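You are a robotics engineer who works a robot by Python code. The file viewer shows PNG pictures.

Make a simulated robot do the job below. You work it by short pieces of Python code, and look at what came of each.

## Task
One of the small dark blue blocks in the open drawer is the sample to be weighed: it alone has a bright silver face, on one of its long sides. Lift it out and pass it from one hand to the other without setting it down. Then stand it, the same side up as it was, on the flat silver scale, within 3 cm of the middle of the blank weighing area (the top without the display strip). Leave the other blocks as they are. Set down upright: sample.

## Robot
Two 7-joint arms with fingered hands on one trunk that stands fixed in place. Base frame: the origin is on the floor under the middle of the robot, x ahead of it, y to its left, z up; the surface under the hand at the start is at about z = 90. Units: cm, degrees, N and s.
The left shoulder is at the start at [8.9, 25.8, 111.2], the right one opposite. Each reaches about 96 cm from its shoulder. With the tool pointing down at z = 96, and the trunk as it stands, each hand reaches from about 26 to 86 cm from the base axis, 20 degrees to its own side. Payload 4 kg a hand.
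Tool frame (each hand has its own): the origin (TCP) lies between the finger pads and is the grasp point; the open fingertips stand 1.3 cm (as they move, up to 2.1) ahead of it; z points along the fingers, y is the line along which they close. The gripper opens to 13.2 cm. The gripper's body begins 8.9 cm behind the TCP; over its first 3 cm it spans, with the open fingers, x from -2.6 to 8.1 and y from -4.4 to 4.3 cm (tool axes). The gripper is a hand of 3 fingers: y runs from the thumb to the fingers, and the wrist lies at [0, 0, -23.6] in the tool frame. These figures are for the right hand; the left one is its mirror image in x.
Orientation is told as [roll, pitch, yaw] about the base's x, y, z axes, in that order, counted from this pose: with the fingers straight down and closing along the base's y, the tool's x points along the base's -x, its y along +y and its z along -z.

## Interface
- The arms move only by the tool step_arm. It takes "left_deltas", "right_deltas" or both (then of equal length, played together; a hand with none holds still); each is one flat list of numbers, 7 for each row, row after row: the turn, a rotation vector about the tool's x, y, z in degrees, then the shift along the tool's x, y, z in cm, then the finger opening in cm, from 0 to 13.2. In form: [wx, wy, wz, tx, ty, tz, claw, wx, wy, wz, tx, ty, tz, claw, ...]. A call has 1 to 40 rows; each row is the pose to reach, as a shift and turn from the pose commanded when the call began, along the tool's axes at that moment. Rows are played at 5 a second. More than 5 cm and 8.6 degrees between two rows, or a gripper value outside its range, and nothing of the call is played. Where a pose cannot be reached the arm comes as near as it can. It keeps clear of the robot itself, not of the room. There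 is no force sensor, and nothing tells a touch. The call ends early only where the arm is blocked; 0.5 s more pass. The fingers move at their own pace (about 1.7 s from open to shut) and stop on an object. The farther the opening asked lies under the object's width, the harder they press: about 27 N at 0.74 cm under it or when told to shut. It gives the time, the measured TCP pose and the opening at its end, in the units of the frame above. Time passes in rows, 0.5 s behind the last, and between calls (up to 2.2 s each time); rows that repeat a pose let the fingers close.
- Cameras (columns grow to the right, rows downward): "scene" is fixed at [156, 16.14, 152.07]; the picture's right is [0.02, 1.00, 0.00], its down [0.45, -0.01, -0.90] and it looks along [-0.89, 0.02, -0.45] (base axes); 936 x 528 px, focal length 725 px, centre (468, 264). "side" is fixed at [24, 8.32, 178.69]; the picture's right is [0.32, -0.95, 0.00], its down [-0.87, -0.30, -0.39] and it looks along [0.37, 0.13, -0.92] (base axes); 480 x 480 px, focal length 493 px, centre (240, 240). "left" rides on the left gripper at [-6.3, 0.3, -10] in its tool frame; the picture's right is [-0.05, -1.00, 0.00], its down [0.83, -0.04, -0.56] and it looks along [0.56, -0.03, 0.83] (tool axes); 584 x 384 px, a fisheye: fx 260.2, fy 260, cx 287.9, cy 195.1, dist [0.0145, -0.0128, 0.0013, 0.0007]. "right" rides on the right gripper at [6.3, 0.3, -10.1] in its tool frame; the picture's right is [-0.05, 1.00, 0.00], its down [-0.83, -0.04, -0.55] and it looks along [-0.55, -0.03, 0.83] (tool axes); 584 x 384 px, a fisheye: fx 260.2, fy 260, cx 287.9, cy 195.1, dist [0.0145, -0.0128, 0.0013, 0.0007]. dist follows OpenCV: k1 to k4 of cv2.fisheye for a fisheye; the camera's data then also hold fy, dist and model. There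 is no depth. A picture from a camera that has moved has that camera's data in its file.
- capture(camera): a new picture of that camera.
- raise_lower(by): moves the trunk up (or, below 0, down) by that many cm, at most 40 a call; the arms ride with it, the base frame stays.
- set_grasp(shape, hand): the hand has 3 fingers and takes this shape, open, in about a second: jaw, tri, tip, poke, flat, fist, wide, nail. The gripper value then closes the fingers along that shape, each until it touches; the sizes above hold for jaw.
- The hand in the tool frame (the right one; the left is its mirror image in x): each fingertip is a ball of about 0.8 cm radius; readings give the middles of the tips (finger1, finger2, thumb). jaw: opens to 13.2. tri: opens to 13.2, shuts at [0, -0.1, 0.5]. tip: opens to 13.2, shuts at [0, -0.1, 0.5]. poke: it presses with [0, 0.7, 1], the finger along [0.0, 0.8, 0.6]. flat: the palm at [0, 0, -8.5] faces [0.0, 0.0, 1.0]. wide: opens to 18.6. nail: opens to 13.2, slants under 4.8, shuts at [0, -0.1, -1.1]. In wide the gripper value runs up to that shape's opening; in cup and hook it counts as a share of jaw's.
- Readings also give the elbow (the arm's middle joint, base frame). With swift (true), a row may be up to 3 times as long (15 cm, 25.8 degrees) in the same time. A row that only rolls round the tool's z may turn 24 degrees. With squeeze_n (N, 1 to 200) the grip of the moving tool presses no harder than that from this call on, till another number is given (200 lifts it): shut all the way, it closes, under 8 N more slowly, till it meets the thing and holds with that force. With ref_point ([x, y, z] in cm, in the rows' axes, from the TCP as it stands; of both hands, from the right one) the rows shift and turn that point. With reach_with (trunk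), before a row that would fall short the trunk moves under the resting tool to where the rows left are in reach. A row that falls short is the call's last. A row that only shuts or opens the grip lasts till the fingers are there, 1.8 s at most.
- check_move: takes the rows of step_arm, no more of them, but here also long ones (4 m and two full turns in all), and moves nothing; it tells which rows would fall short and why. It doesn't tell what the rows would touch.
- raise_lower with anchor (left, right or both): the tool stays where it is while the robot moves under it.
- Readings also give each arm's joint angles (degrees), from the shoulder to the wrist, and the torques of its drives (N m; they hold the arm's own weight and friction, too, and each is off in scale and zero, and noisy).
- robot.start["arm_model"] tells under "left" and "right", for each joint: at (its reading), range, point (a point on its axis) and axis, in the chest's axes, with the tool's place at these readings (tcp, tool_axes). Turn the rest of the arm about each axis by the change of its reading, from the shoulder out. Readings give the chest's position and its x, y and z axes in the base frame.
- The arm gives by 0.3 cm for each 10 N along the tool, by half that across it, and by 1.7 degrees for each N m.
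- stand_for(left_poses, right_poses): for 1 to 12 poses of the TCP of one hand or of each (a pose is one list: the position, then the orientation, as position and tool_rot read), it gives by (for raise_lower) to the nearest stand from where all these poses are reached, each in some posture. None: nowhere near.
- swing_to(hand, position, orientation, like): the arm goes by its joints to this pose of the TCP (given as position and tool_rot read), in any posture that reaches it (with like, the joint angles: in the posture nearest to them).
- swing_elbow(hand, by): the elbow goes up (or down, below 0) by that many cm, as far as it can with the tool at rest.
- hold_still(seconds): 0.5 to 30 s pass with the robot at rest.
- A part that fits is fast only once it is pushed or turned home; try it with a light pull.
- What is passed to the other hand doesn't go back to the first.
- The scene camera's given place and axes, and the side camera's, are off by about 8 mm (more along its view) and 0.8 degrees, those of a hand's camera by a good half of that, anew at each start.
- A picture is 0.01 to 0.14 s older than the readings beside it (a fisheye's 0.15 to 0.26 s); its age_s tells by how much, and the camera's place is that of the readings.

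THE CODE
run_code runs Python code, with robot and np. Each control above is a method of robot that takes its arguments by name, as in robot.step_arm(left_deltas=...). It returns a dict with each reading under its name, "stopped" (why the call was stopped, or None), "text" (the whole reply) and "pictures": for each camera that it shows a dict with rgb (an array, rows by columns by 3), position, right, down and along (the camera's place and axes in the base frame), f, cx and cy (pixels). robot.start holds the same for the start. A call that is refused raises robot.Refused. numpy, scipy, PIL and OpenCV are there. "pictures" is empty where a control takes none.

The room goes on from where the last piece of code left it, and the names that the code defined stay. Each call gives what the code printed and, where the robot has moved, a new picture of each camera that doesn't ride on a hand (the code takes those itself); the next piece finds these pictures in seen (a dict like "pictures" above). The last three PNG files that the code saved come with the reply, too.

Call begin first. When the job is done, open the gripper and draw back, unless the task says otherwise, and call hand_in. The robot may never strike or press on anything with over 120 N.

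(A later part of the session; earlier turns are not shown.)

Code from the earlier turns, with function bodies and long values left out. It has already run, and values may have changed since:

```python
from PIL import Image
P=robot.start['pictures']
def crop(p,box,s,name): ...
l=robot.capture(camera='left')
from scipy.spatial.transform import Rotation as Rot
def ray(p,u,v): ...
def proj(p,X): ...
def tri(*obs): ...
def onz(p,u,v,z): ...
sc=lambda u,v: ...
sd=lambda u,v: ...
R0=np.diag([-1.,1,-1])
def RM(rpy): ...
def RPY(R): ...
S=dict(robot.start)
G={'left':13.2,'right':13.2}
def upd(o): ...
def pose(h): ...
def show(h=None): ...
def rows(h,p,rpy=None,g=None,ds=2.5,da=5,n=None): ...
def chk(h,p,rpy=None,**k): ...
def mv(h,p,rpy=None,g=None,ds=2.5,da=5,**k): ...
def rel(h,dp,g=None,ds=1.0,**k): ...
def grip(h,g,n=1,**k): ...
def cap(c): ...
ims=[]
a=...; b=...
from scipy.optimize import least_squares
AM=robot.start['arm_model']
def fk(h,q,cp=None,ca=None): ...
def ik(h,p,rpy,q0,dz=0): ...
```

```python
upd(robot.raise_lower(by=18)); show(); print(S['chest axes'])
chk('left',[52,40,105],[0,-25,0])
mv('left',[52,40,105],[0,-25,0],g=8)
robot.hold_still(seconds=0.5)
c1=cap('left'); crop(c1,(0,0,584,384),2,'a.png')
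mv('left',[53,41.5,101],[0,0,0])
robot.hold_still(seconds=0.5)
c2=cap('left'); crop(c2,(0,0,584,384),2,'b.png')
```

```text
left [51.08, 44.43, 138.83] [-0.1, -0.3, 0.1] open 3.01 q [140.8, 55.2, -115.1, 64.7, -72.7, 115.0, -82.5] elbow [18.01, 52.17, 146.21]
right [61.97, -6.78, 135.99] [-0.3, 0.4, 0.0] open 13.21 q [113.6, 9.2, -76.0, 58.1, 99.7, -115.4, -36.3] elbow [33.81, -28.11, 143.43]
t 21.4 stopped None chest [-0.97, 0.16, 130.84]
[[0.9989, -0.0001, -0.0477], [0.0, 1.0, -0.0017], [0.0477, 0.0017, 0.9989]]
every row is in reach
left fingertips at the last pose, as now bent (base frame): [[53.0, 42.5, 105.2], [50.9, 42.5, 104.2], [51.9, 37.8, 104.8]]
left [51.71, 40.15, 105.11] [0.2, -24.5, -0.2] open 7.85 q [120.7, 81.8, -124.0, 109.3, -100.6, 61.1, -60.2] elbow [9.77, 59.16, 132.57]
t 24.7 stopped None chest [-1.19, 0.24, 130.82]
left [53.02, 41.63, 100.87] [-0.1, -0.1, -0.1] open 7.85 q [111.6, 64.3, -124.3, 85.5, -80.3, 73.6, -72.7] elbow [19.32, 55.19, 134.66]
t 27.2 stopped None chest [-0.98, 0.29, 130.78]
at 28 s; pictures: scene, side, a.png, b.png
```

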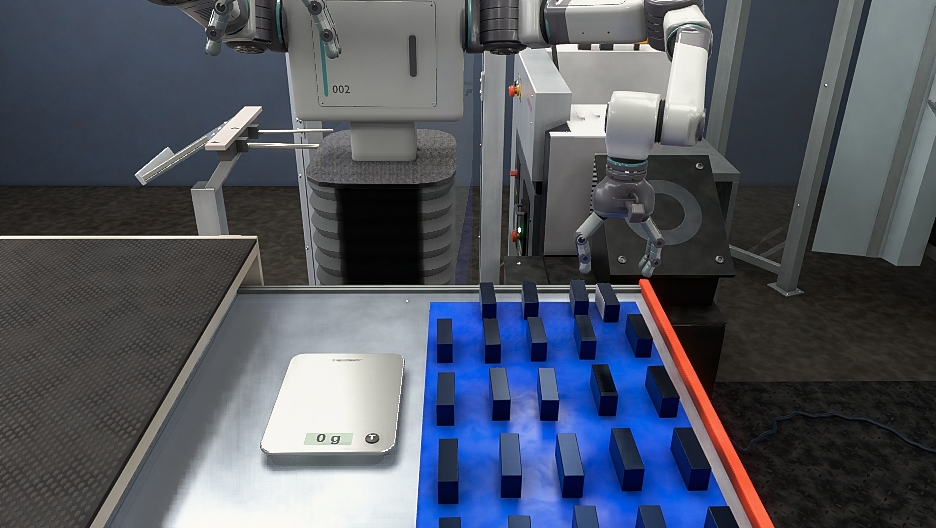

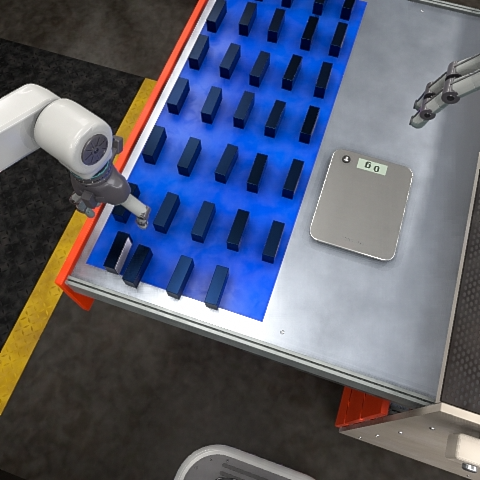

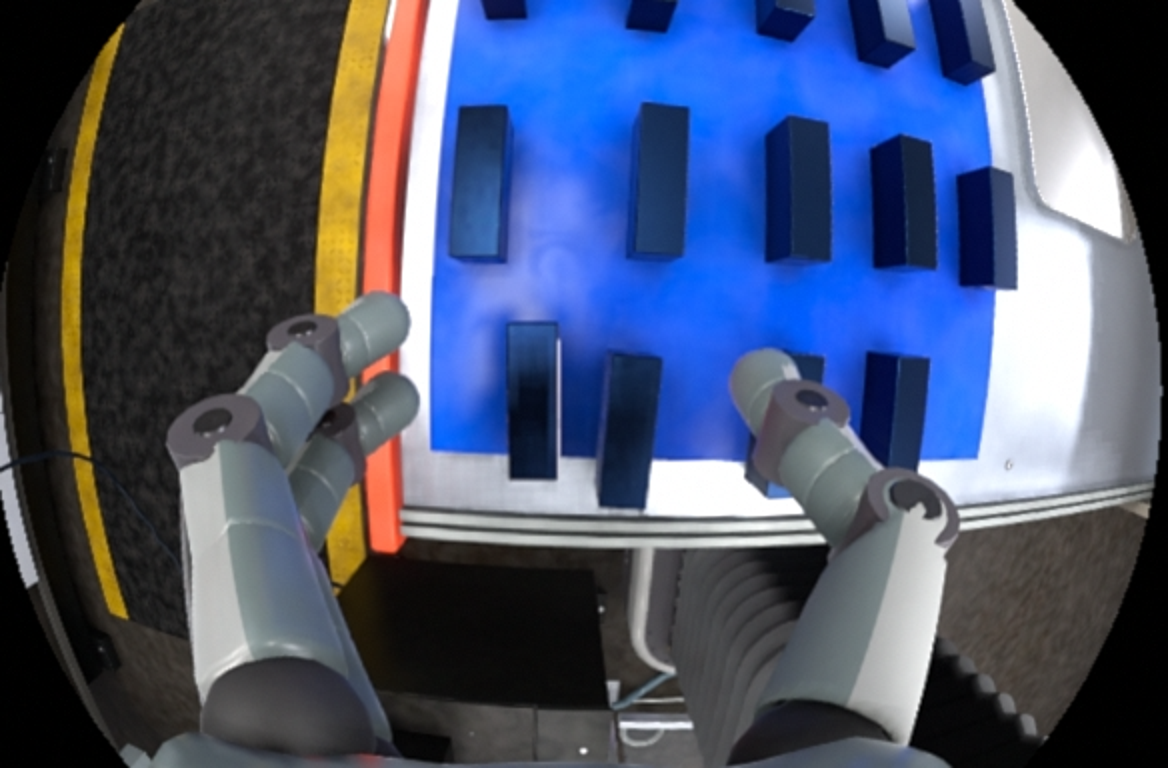

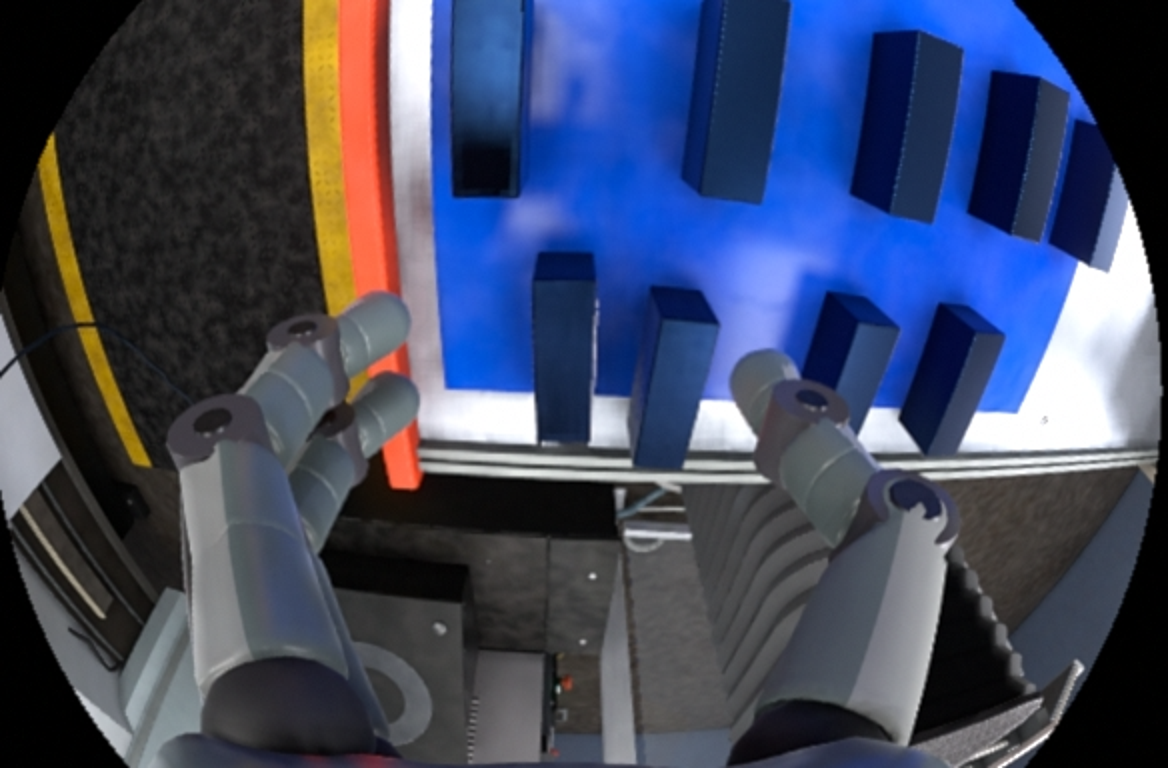

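```python
from PIL import ImageDraw
def look(h):
    upd(robot.hold_still(seconds=0.5)); p=cap(h); p['tp'],p['tR']=pose(h); p['tips']=np.array(S[h+'_fingertips']); return p
def zoom(p,box,s,name,gam=0.7,pts=None,grid=10):
    a=(255*(p['rgb']/255.)**gam).astype(np.uint8)
    im=Image.fromarray(a).crop(box); im=im.resize((im.width*s,im.height*s),Image.BICUBIC); d=ImageDraw.Draw(im)
    for X in (pts if pts is not None else []):
        u,v=(proj(p,X)-np.array(box[:2])+.5)*s; d.ellipse((u-3,v-3,u+3,v+3),outline=(255,0,0))
    im.save(name); return im
c2=look('left')
Mo=c2['tR'].T@(c2['position']-c2['tp']); MR=c2['tR'].T@np.array([c2['right'],c2['down'],c2['along']]).T
print(Mo,MR)
mv('left',[52,37,100],[0,-10,25])
c3=look('left')
zoom(c1,(230,140,370,280),7,'a.png'); zoom(c2,(240,110,380,250),7,'b.png'); zoom(c3,(130,80,330,280),5,'c.png')
for t in c2['tips']: print(t,proj(c2,c2['tp']+c2['tR']@t))
```

```text
[ -6.27   0.09 -10.02] [[-0.05  0.83  0.55]
 [-1.   -0.04 -0.03]
 [-0.   -0.55  0.83]]
left [51.97, 37.01, 99.97] [-0.1, -10.2, 24.9] open 7.85 q [111.5, 65.7, -122.1, 98.5, -93.3, 68.6, -32.3] elbow [18.59, 55.57, 134.32]
t 29.9 stopped None chest [-1.1, 0.13, 130.59]
[-1.16  4.79  0.54] [182.27 156.69]
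[1.16 4.77 0.55] [189.55 197.41]
[ 0.   -4.92  0.38] [382.78 188.32]
at 30 s; pictures: scene, side, a.png, b.png, c.png
```

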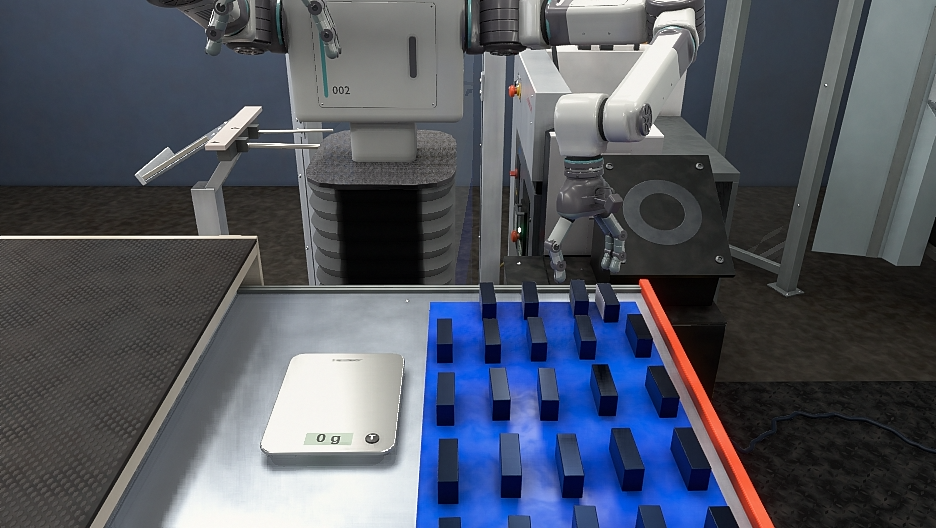

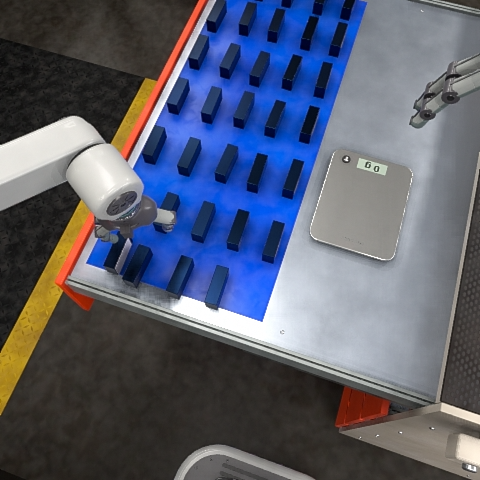

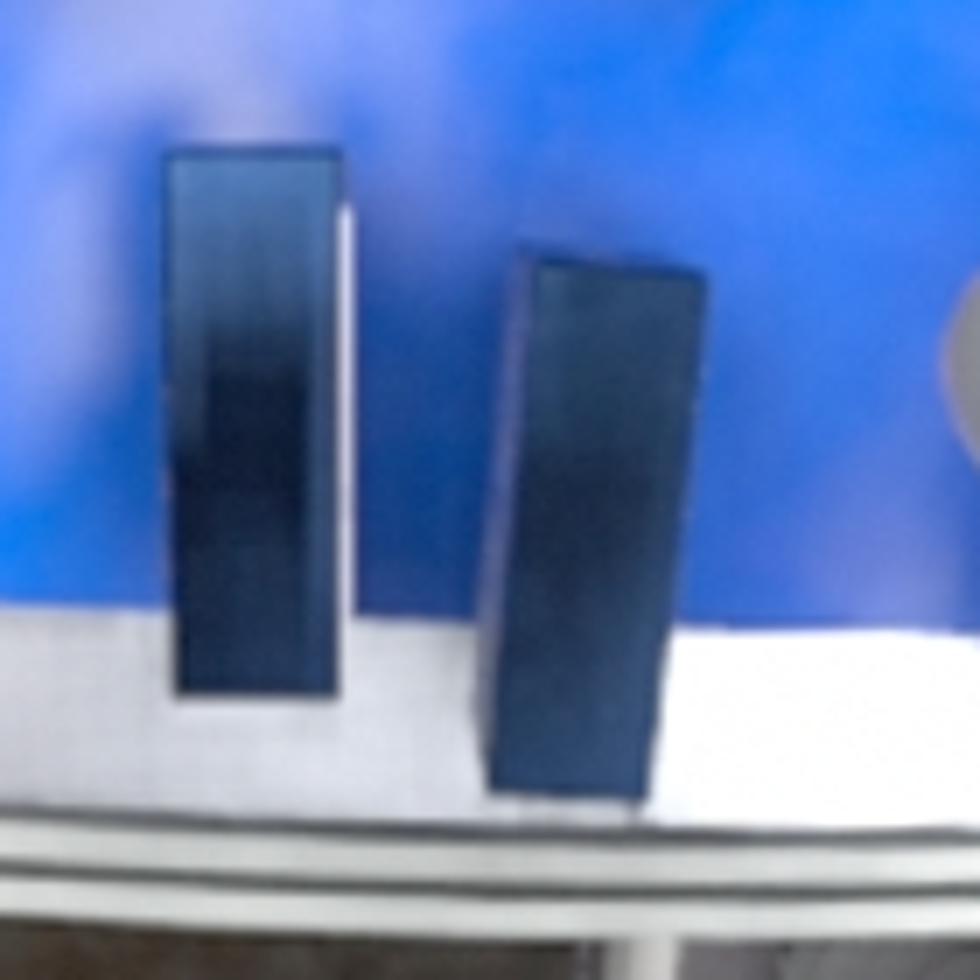

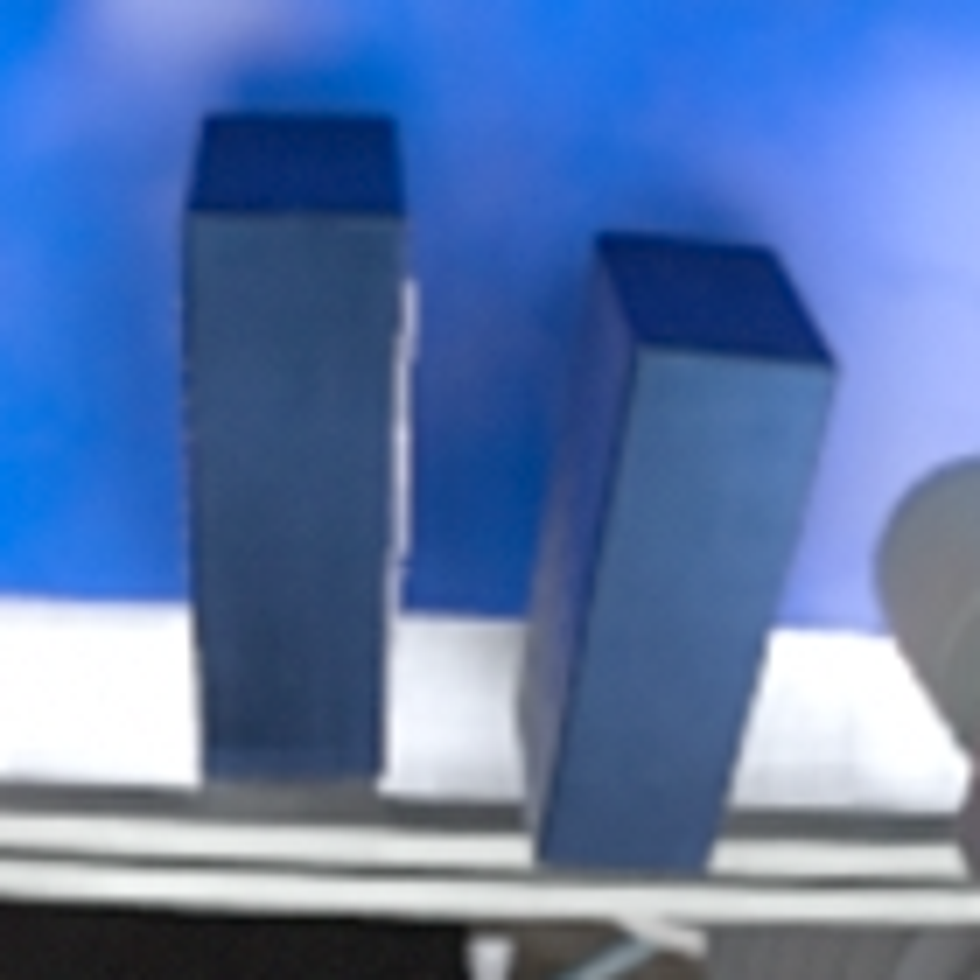

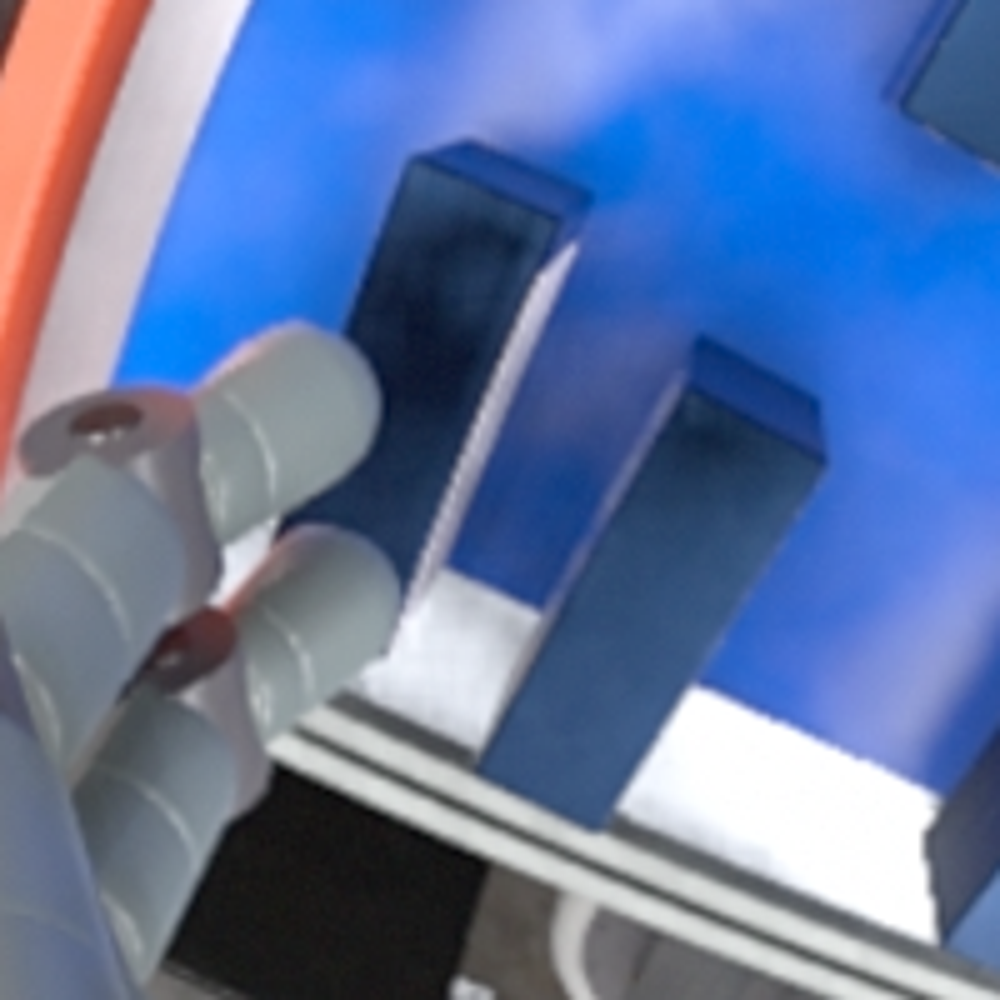

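```python
def Z(box,s): return lambda u,v:(box[0]+u/s-.5,box[1]+v/s-.5)
def addtool(p,Mo,MR):
    Rc=np.array([p['right'],p['down'],p['along']]).T; p['tR']=Rc@MR.T; p['tp']=p['position']-p['tR']@Mo
addtool(c1,Mo,MR); c0=l['pictures']['left']; addtool(c0,Mo,MR)
def corr(p,x):
    q=dict(p); Rc=np.array([p['right'],p['down'],p['along']]).T
    q['position']=p['position']+Rc@x[:3]; Rn=Rc@Rot.from_rotvec(x[3:6],degrees=True).as_matrix()
    q['right'],q['down'],q['along']=Rn.T; return q
def corner(b,dim,s):  # b: x,y,yaw ; dim: L,W,H,z0 ; s signs
    c,sn=np.cos(np.radians(b[2])),np.sin(np.radians(b[2])); a=s[0]*dim[0]/2; w=s[1]*dim[1]/2
    return np.array([b[0]+c*a-sn*w,b[1]+sn*a+c*w,dim[3]+s[2]*dim[2]])
OB=[]
def add(p,cam,z,lst):
    for blk,s,uv in lst: OB.append((p,cam,blk,s,np.array(z(*uv))))
add(c1,0,Z((230,140),7),[(0,(1,1,1),(164,149)),(0,(1,-1,1),(340,149)),(0,(-1,1,1),(175,697)),(0,(-1,-1,1),(338,697)),(1,(1,1,1),(530,258)),(1,(1,-1,1),(708,272)),(1,(-1,1,1),(489,792)),(1,(-1,-1,1),(648,800))])
add(c2,0,Z((240,110),7),[(0,(1,1,1),(187,211)),(0,(1,-1,1),(404,214)),(0,(1,1,0),(205,115)),(0,(1,-1,0),(394,117)),(0,(-1,1,1),(204,780)),(0,(-1,-1,1),(381,780)),(1,(1,1,1),(637,347)),(1,(1,-1,1),(836,366)),(1,(1,1,0),(596,233)),(1,(1,-1,0),(772,245)),(1,(-1,1,1),(538,866)),(1,(-1,-1,1),(706,873))])
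add(c3,0,Z((130,80),5),[(0,(1,1,1),(412,158)),(0,(1,-1,1),(560,221)),(0,(1,1,0),(468,140)),(0,(1,-1,0),(594,195)),(1,(1,1,1),(688,386)),(1,(1,-1,1),(829,462)),(1,(1,1,0),(699,336)),(1,(1,-1,0),(818,400)),(1,(-1,1,1),(477,773)),(1,(-1,-1,1),(600,833))])
add(c0,0,Z((230,0),4),[(0,(-1,1,1),(273,510)),(0,(-1,-1,1),(334,512)),(0,(1,1,0),(281,306)),(1,(-1,-1,1),(441,552)),(1,(1,-1,1),(472,368)),(1,(1,1,0),(398,348))])
add(P['scene'],1,Z((420,260),4),[(0,(-1,-1,1),(706,94)),(0,(-1,1,1),(757,93)),(0,(1,-1,1),(742,180)),(0,(1,1,1),(799,179)),(0,(1,-1,0),(737,248)),(0,(1,1,0),(794,247)),(1,(-1,-1,1),(603,78)),(1,(-1,1,1),(656,78)),(1,(1,-1,1),(621,163)),(1,(1,1,1),(675,162))])
add(P['side'],2,Z((60,160),5),[(0,(-1,-1,1),(277,543)),(0,(-1,1,1),(221,526)),(0,(1,-1,1),(347,371)),(0,(1,1,1),(293,355)),(1,(-1,-1,1),(374,614)),(1,(-1,1,1),(314,591)),(1,(1,-1,1),(450,437)),(1,(1,1,1),(396,421))])
TIPS=[(c2,c2['tips'][0],(189.9,159.9)),(c2,c2['tips'][1],(195.1,198.9)),(c2,c2['tips'][2],(381,191.4))]
def fit(wt=0.5):
    def f(x):
        r=[]
        for p,cam,blk,s,uv in OB: r+=list((proj(corr(p,x[cam*6:cam*6+6]),corner(x[18+3*blk:21+3*blk],x[24:28],s))-uv)/0.8)
        for p,t,uv in TIPS: r+=list((proj(corr(p,x[:6]),p['tp']+p['tR']@t)-uv)*wt)
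        r+=list(x[:6]/[.3,.3,.5,.4,.4,.4])+list(x[6:12]/[.6,.6,1,.7,.7,.7])+list(x[12:18]/[.6,.6,1,.7,.7,.7])
        return np.array(r)
    x0=np.r_[np.zeros(18),49.5,41.4,2.7,48.2,36.8,-1,7.2,2.3,3.4,90]
    s=least_squares(f,x0); x=s.x; print('rms',np.sqrt(np.mean(s.fun**2)),'\ncams',x[:18].reshape(3,6),'\nblocks',x[18:24],'dim',x[24:28]); print('tips res',s.fun[-24:-18]/max(wt,1e-6)); return x
x=fit(0.001); x=fit(0.5)
for blk in (0,1): print([corner(x[18+3*blk:21+3*blk],x[24:28],s) for s in [(1,1,1),(1,-1,1),(-1,1,1),(-1,-1,1)]])
```

```text
rms 0.4157662877477365 
cams [[ 0.35  0.11 -0.41  0.42  0.31 -0.07]
 [ 0.07 -0.28  0.54  0.15 -0.1  -0.35]
 [-0.03  0.06 -0.61 -0.19  0.04  0.45]] 
blocks [49.05 41.23  2.15 47.76 36.68 -1.72] dim [ 7.29  2.24  3.29 90.64]
tips res [-12.08  -2.45 -10.17  -2.03  -8.92  -3.25]
rms 0.6657975203360261 
cams [[ 0.07  0.   -0.57  0.12  0.1   0.36]
 [ 0.06 -0.26  0.36  0.19  0.04 -0.22]
 [-0.1   0.08 -0.91 -0.22 -0.08  0.71]] 
blocks [48.99 41.58  1.74 47.65 37.01 -2.16] dim [ 7.35  2.25  3.29 90.6 ]
tips res [-5.17 -0.46 -3.36 -0.52 -3.85 -2.91]
[array([52.63, 42.82, 93.89]), array([52.7 , 40.57, 93.89]), array([45.29, 42.6 , 93.89]), array([45.36, 40.35, 93.89])]
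[array([51.36, 38.  , 93.89]), array([51.27, 35.75, 93.89]), array([44.02, 38.27, 93.89]), array([43.93, 36.02, 93.89])]
at 30 s; pictures: none, as the robot has not moved
```

```python
XL=x[:6].copy(); XS=x[6:12].copy(); XD=x[12:18].copy(); BL=x[18:21].copy(); BN=x[21:24].copy(); DIM=x[24:28].copy()
k1,k2=corr(c1,XL),corr(c2,XL)
print('orange',tri((k1,403/2,553/2),(k2,420/2,489/2)),tri((k1,373/2,552/2),(k2,390/2,487/2)))
print('row2',onz(k2,453/2,196/2,93.9),onz(k2,517/2,197/2,93.9),onz(k2,701/2,195/2,93.9),onz(k2,762/2,204/2,93.9))
mv('left',[54,41.5,101],[0,15,2],g=3.4)
chk('left',[53.5,41.5,97.5],[0,35,2])
mv('left',[53.5,41.5,97.5],[0,35,2],ds=1.5,da=4)
c4=look('left'); show('left')
pts=[corner(b,DIM,(i,j,k)) for b in (BL,BN) for i in(1,-1) for j in (1,-1) for k in(0,1)]+[c4['tp']+c4['tR']@t for t in c4['tips']]
zoom(corr(c4,XL),(200,50,400,250),5,'a.png',pts=pts); crop(c4,(0,0,584,384),2,'b.png')
```

```text
orange (array([39.58, 49.08, 91.46]), [0.1, 0.1]) (array([39.32, 50.99, 91.22]), [0.06, 0.06])
row2 [55.77 45.56 93.9 ] [55.74 43.36 93.9 ] [56.19 37.11 93.9 ] [56.12 34.85 93.9 ]
left [54.04, 41.48, 101.0] [-0.1, 14.9, 2.3] open 3.27 q [104.0, 53.7, -119.4, 68.1, -72.5, 88.4, -77.5] elbow [24.89, 51.83, 133.31]
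t 32.6 stopped None chest [-1.05, 0.15, 130.59]
every row is in reach
left fingertips at the last pose, as now bent (base frame): [[54.0, 43.9, 96.6], [52.0, 43.8, 98.0], [53.2, 38.9, 97.4]]
left [53.41, 41.53, 97.61] [0.2, 35.0, 2.2] open 3.27 q [92.6, 37.9, -121.4, 40.8, -65.1, 104.9, -89.3] elbow [30.79, 44.42, 128.99]
t 34.4 stopped None chest [-1.02, 0.26, 130.66]
left [53.59, 41.66, 97.61] [0.3, 35.0, 2.2] open 3.27 q [92.5, 37.9, -121.4, 40.8, -65.1, 104.8, -89.4] elbow [31.2, 44.4, 128.82]
t 34.9 stopped None chest [-0.97, 0.24, 130.66]
at 35 s; pictures: scene, side, a.png, b.png
```

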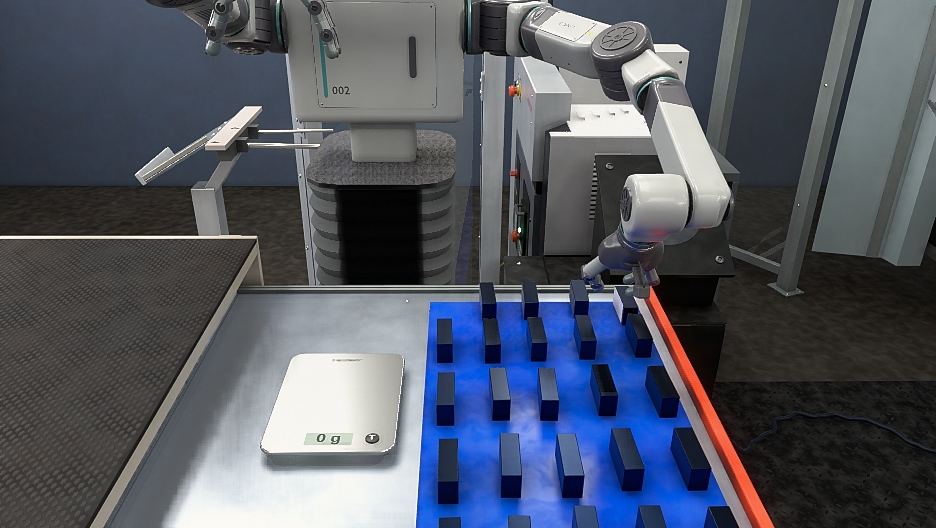

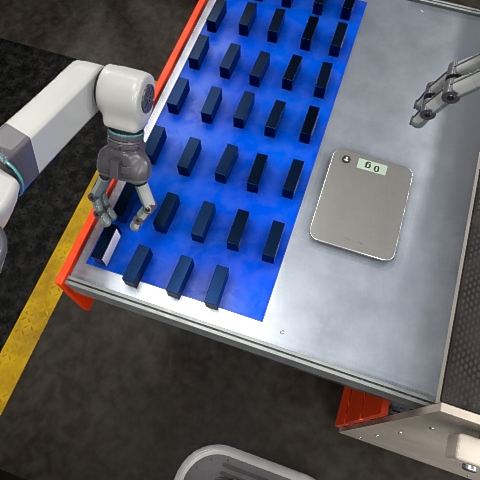

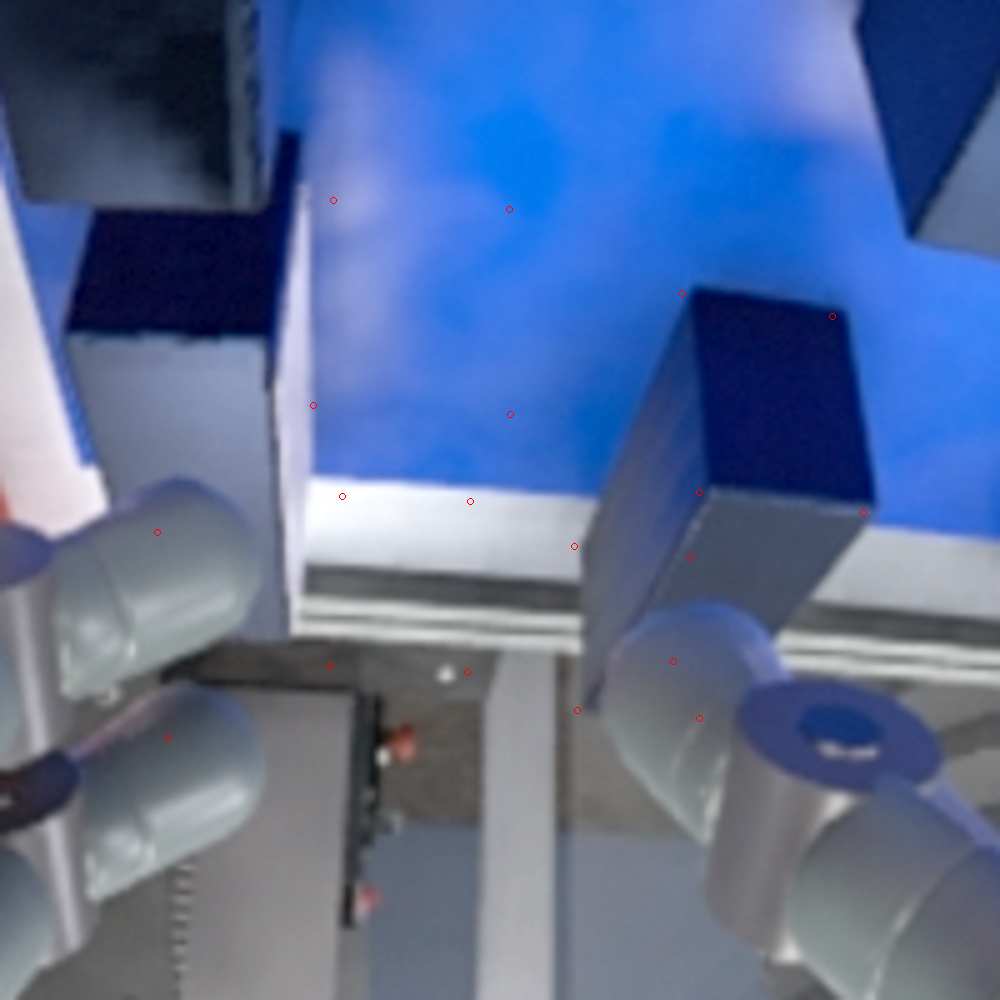

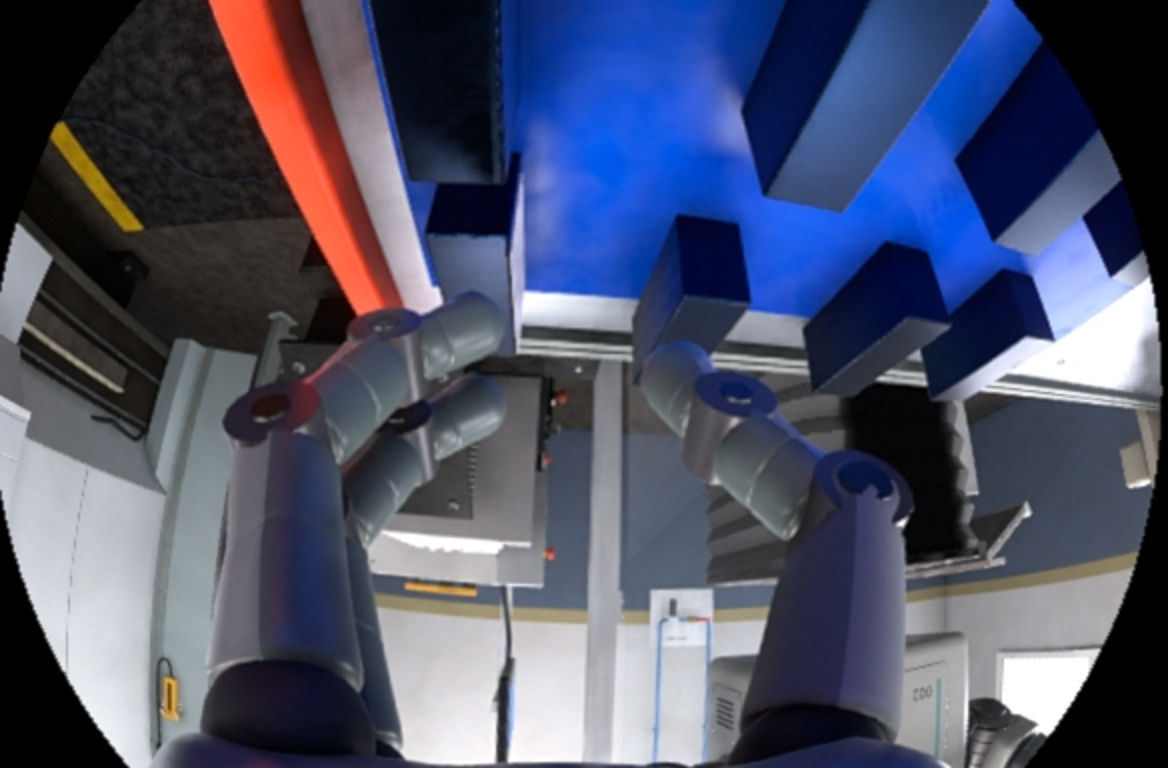

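```python
mv('left',[53,43.5,101.5],[0,0,0],g=7)
c5=look('left'); s5=cap('scene')
upd(robot.hold_still(seconds=2))
mv('left',[47.5,44,100],[0,-33,0],g=7)
c6=look('left'); s6=cap('scene'); d6=cap('side')
zoom(c5,(200,90,400,250),6,'a.png'); zoom(c6,(200,50,400,230),6,'b.png')
im=[np.array(Image.fromarray(p['rgb']).crop((540,260,680,370)).resize((560,440),Image.BICUBIC)) for p in (P['scene'],s5,s6)]
Image.fromarray(np.hstack(im)).save('c.png')
```

```text
left [52.72, 43.31, 101.54] [-0.2, -0.1, 0.0] open 6.95 q [108.9, 66.8, -119.1, 84.6, -82.1, 76.5, -74.8] elbow [17.91, 55.85, 133.81]
t 36.9 stopped None chest [-1.19, 0.27, 130.74]
left [47.47, 44.0, 100.05] [0.2, -32.8, -0.2] open 6.95 q [108.4, 96.7, -118.2, 116.8, -112.6, 49.6, -62.2] elbow [1.73, 60.02, 129.13]
t 41.3 stopped None chest [-1.15, 0.31, 130.79]
at 42 s; pictures: scene, side, a.png, b.png, c.png
```

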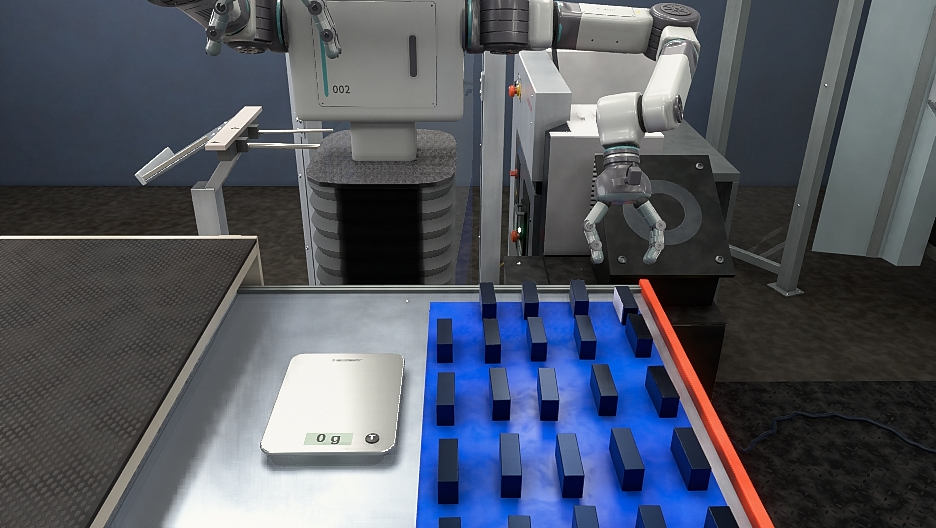

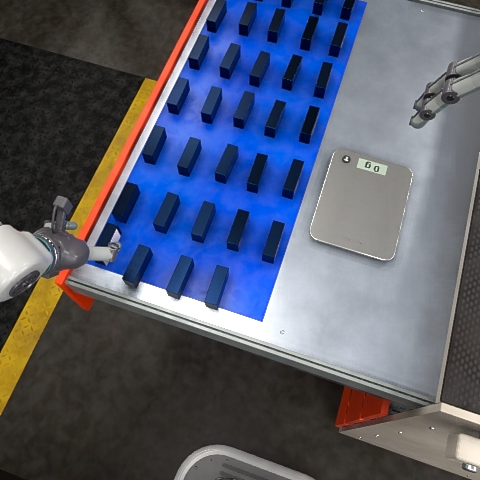

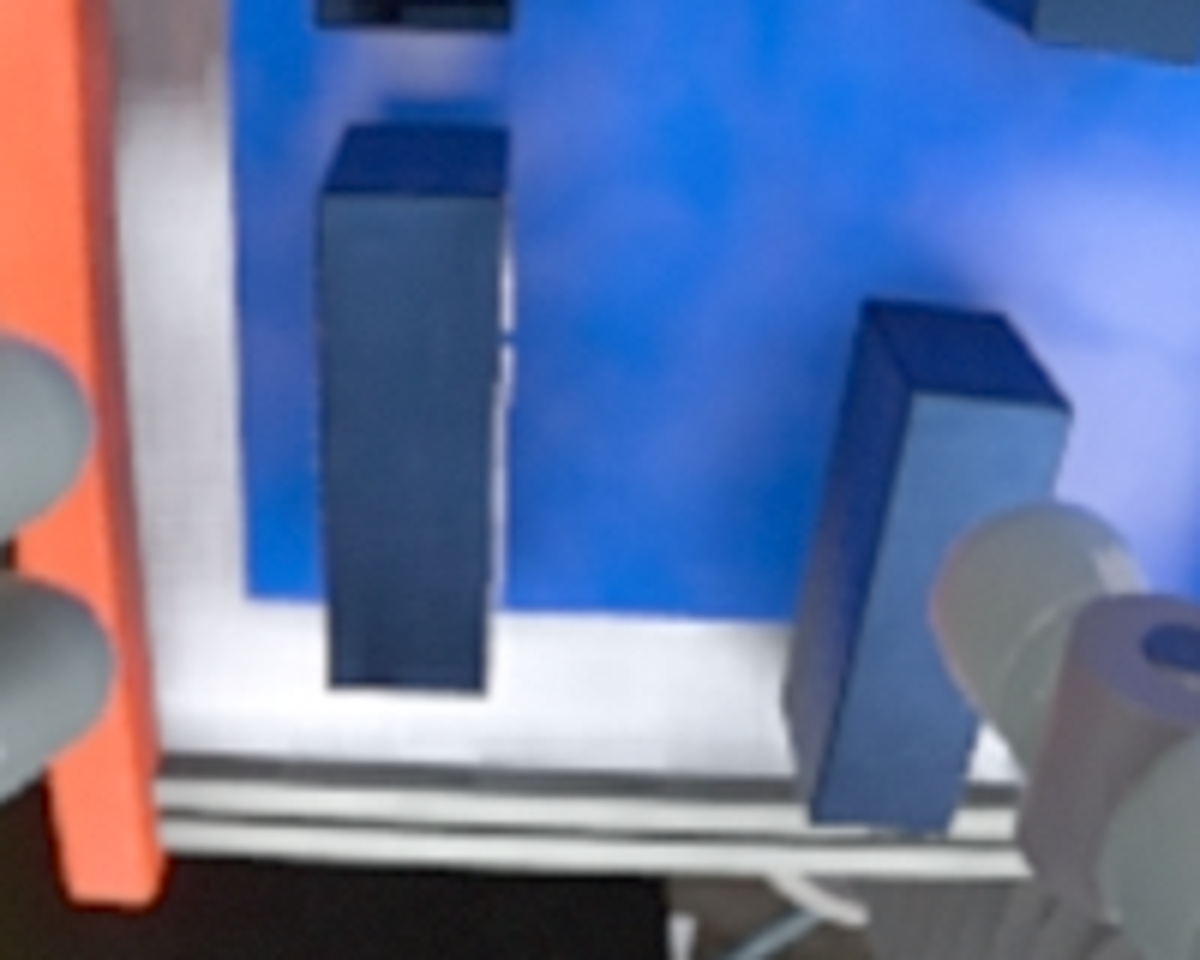

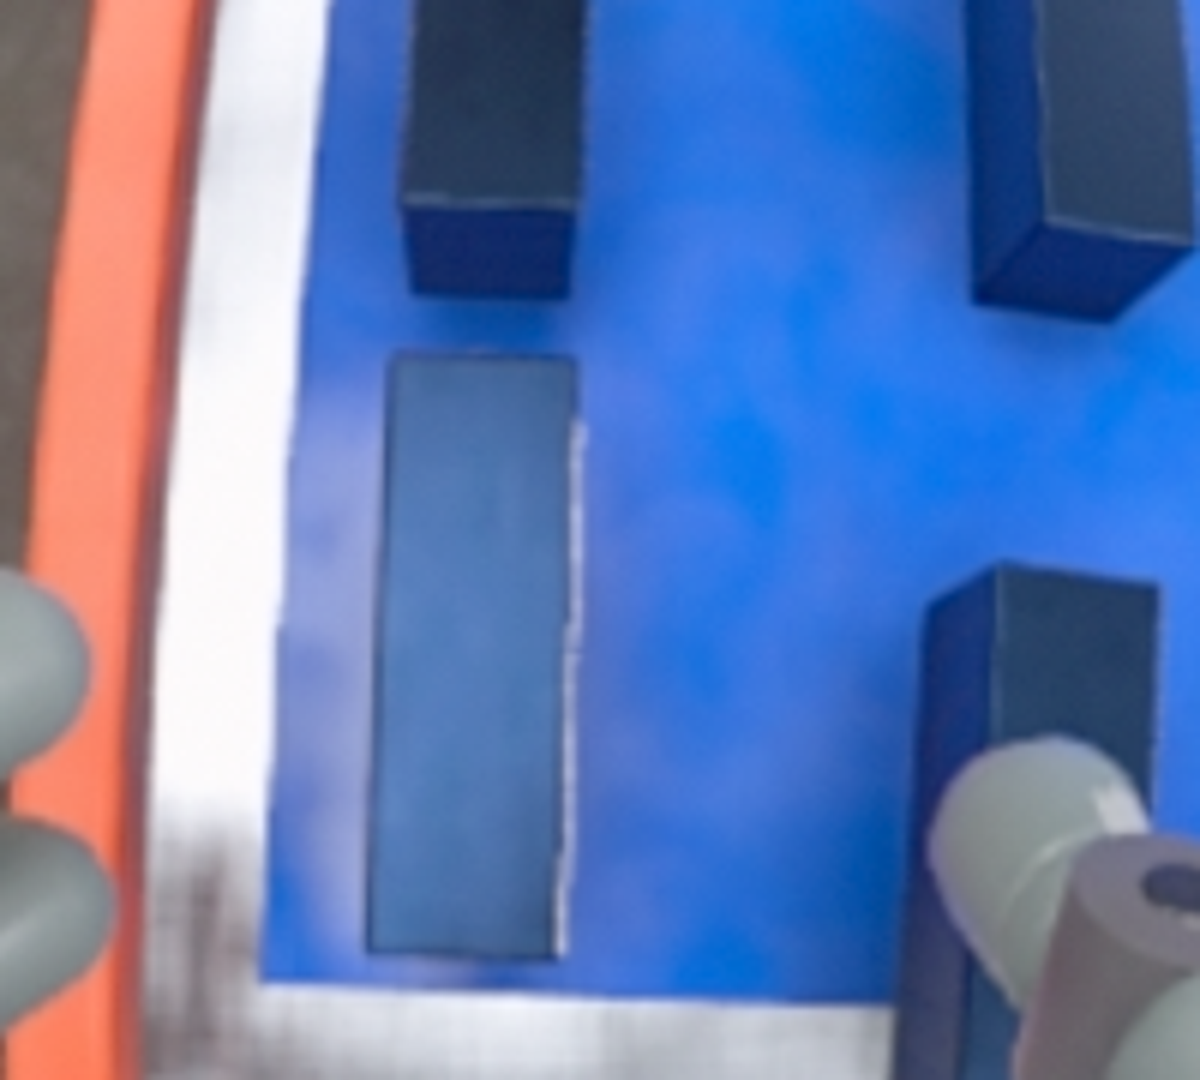

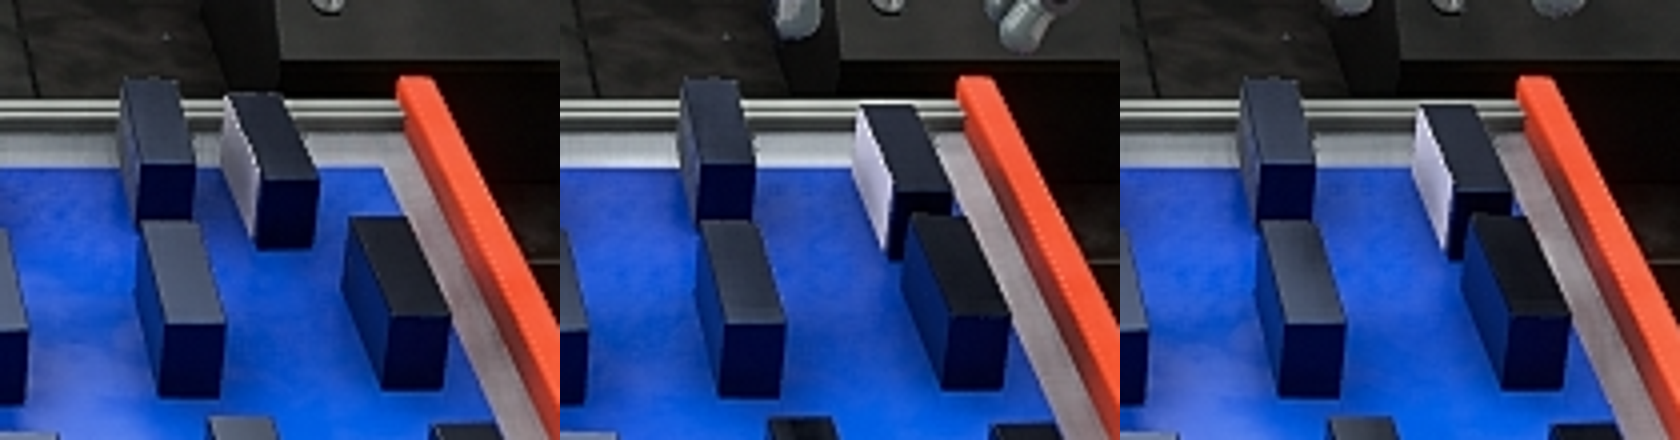

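```python
add(c4,0,Z((200,50),5),[(2,(1,1,1),(65,332)),(2,(1,-1,1),(272,340)),(2,(1,-1,0),(301,130)),(1,(1,1,1),(709,491)),(1,(1,-1,1),(876,507)),(1,(1,1,0),(693,286)),(1,(1,-1,0),(848,311))])
add(c5,0,Z((200,90),6),[(2,(1,1,1),(320,191)),(2,(1,-1,1),(504,197)),(2,(1,1,0),(347,124)),(2,(1,-1,0),(510,128)),(2,(-1,1,1),(328,690)),(2,(-1,-1,1),(486,694)),(1,(1,1,1),(912,390)),(1,(1,-1,1),(1073,412)),(1,(1,1,0),(864,299)),(1,(1,-1,0),(1002,314)),(1,(-1,1,1),(811,824)),(1,(-1,-1,1),(945,831))])
add(c6,0,Z((200,50),6),[(2,(1,1,1),(390,352)),(2,(1,-1,1),(577,357)),(2,(-1,1,1),(366,954)),(2,(-1,-1,1),(555,961)),(1,(1,1,1),(999,562)),(1,(1,-1,1),(1160,584)),(1,(1,1,0),(925,606))])
add(s6,1,lambda u,v:(540+(u-1120)/4-.5,260+v/4-.5),[(2,(-1,-1,1),(1421,105)),(2,(-1,1,1),(1474,104)),(2,(1,-1,1),(1453,192)),(2,(1,1,1),(1511,191))])
TIPS+=[(c4,c4['tips'][0],Z((200,50),5)(181,559)),(c4,c4['tips'][1],Z((200,50),5)(194,757)),(c4,c4['tips'][2],Z((200,50),5)(692,690))]
def fit(wt=0.5):
    def f(x):
        r=[]
        for p,cam,blk,s,uv in OB: r+=list((proj(corr(p,x[cam*6:cam*6+6]),corner(x[18+3*blk:21+3*blk],x[27:31],s))-uv)/0.8)
        for p,t,uv in TIPS: r+=list((proj(corr(p,x[:6]),p['tp']+p['tR']@t)-uv)*wt)
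        r+=list(x[:6]/[.3,.3,.5,.4,.4,.4])+list(x[6:12]/[.6,.6,1,.7,.7,.7])+list(x[12:18]/[.6,.6,1,.7,.7,.7])
        return np.array(r)
    x0=np.r_[np.zeros(18),49.5,41.4,2.7,48.2,36.8,-1,50,44,0,7.2,2.3,3.4,90]
    s=least_squares(f,x0); x=s.x; print('rms',np.sqrt(np.mean(s.fun**2)),'\ncams',x[:18].reshape(3,6),'\nblocks',x[18:27],'dim',x[27:31]); print('tips res',s.fun[-18-2*len(TIPS):-18]/wt); return x
xa=fit(0.001); xb=fit(1.0)
x=xb; XL=x[:6].copy(); XS=x[6:12].copy(); XD=x[12:18].copy(); BL=x[24:27].copy(); BN=x[21:24].copy(); DIM=x[27:31].copy()
k5=corr(c5,XL); k1=corr(c1,XL); k3=corr(c3,XL)
print('orange outer corner',tri((k5,*Z((200,90),6)(68,903)),(k1,373/2,552/2),(corr(s6,XS),540+(1550-1120)/4-.5,260+76/4-.5)))
print('orange inner corner',tri((k5,*Z((200,90),6)(158,906)),(k1,400/2,553/2),(corr(s6,XS),540+(1520-1120)/4-.5,260+76/4-.5)))
```

```text
rms 0.6930304523333042 
cams [[ 0.18 -0.03 -0.51 -0.11  0.95 -0.79]
 [ 0.23 -0.26 -0.59  0.02 -0.33 -0.96]
 [ 0.09  0.16 -1.17 -0.19  0.07  0.04]] 
blocks [48.86 41.17  3.17 47.6  36.54 -0.99 49.73 44.17  1.09] dim [ 7.42  2.28  3.34 90.35]
tips res [-10.77  -3.09  -9.53  -2.9   -9.2   -1.57 -10.34  -7.07 -11.45  -5.18  -9.34  -5.24]
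rms 0.9434112940567435 
cams [[-0.26 -0.26 -0.57 -0.4   0.71 -0.11]
 [ 0.2  -0.24 -0.57  0.05 -0.08 -0.63]
 [-0.04  0.13 -1.28 -0.21 -0.1   0.42]] 
blocks [48.89 41.69  2.55 47.57 37.06 -1.75 49.86 44.67  0.35] dim [ 7.44  2.29  3.32 90.29]
tips res [-1.7   1.56 -0.44  1.42 -0.68  0.73 -0.49 -2.71 -1.81 -1.25  0.09 -2.23]
orange outer corner (array([39.36, 50.93, 91.45]), [0.12, 0.13, 0.02])
orange inner corner (array([39.54, 49.3 , 91.54]), [0.02, 0.2, 0.2])
at 42 s; pictures: none, as the robot has not moved
```

```python
def box_pts(b,dim=None): 
    return [corner(b,DIM if dim is None else dim,(i,j,k)) for i in(1,-1) for j in (1,-1) for k in(0,1)]
mv('left',[47.6,44.6,96.3],[0,-32,0.6],g=3.9,ds=1.0)
c7=look('left'); show('left')
zoom(corr(c7,XL),(190,70,390,250),6,'a.png',pts=box_pts(BL)+[c7['tp']+c7['tR']@t for t in c7['tips']])
crop(cap('scene'),(560,220,700,350),7,'b.png')
```

```text
left [47.71, 44.8, 96.18] [0.2, -32.2, 0.4] open 3.76 q [104.8, 94.1, -120.4, 113.6, -114.6, 44.5, -60.0] elbow [3.22, 60.05, 129.15]
t 43.0 stopped None chest [-1.13, 0.3, 130.8]
left [47.7, 44.78, 96.2] [0.0, -32.1, 0.4] open 3.78 q [104.8, 94.1, -120.4, 113.6, -114.6, 44.5, -60.0] elbow [3.22, 60.05, 129.15]
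t 43.5 stopped None chest [-1.13, 0.3, 130.8]
at 43 s; pictures: scene, side, a.png, b.png
```

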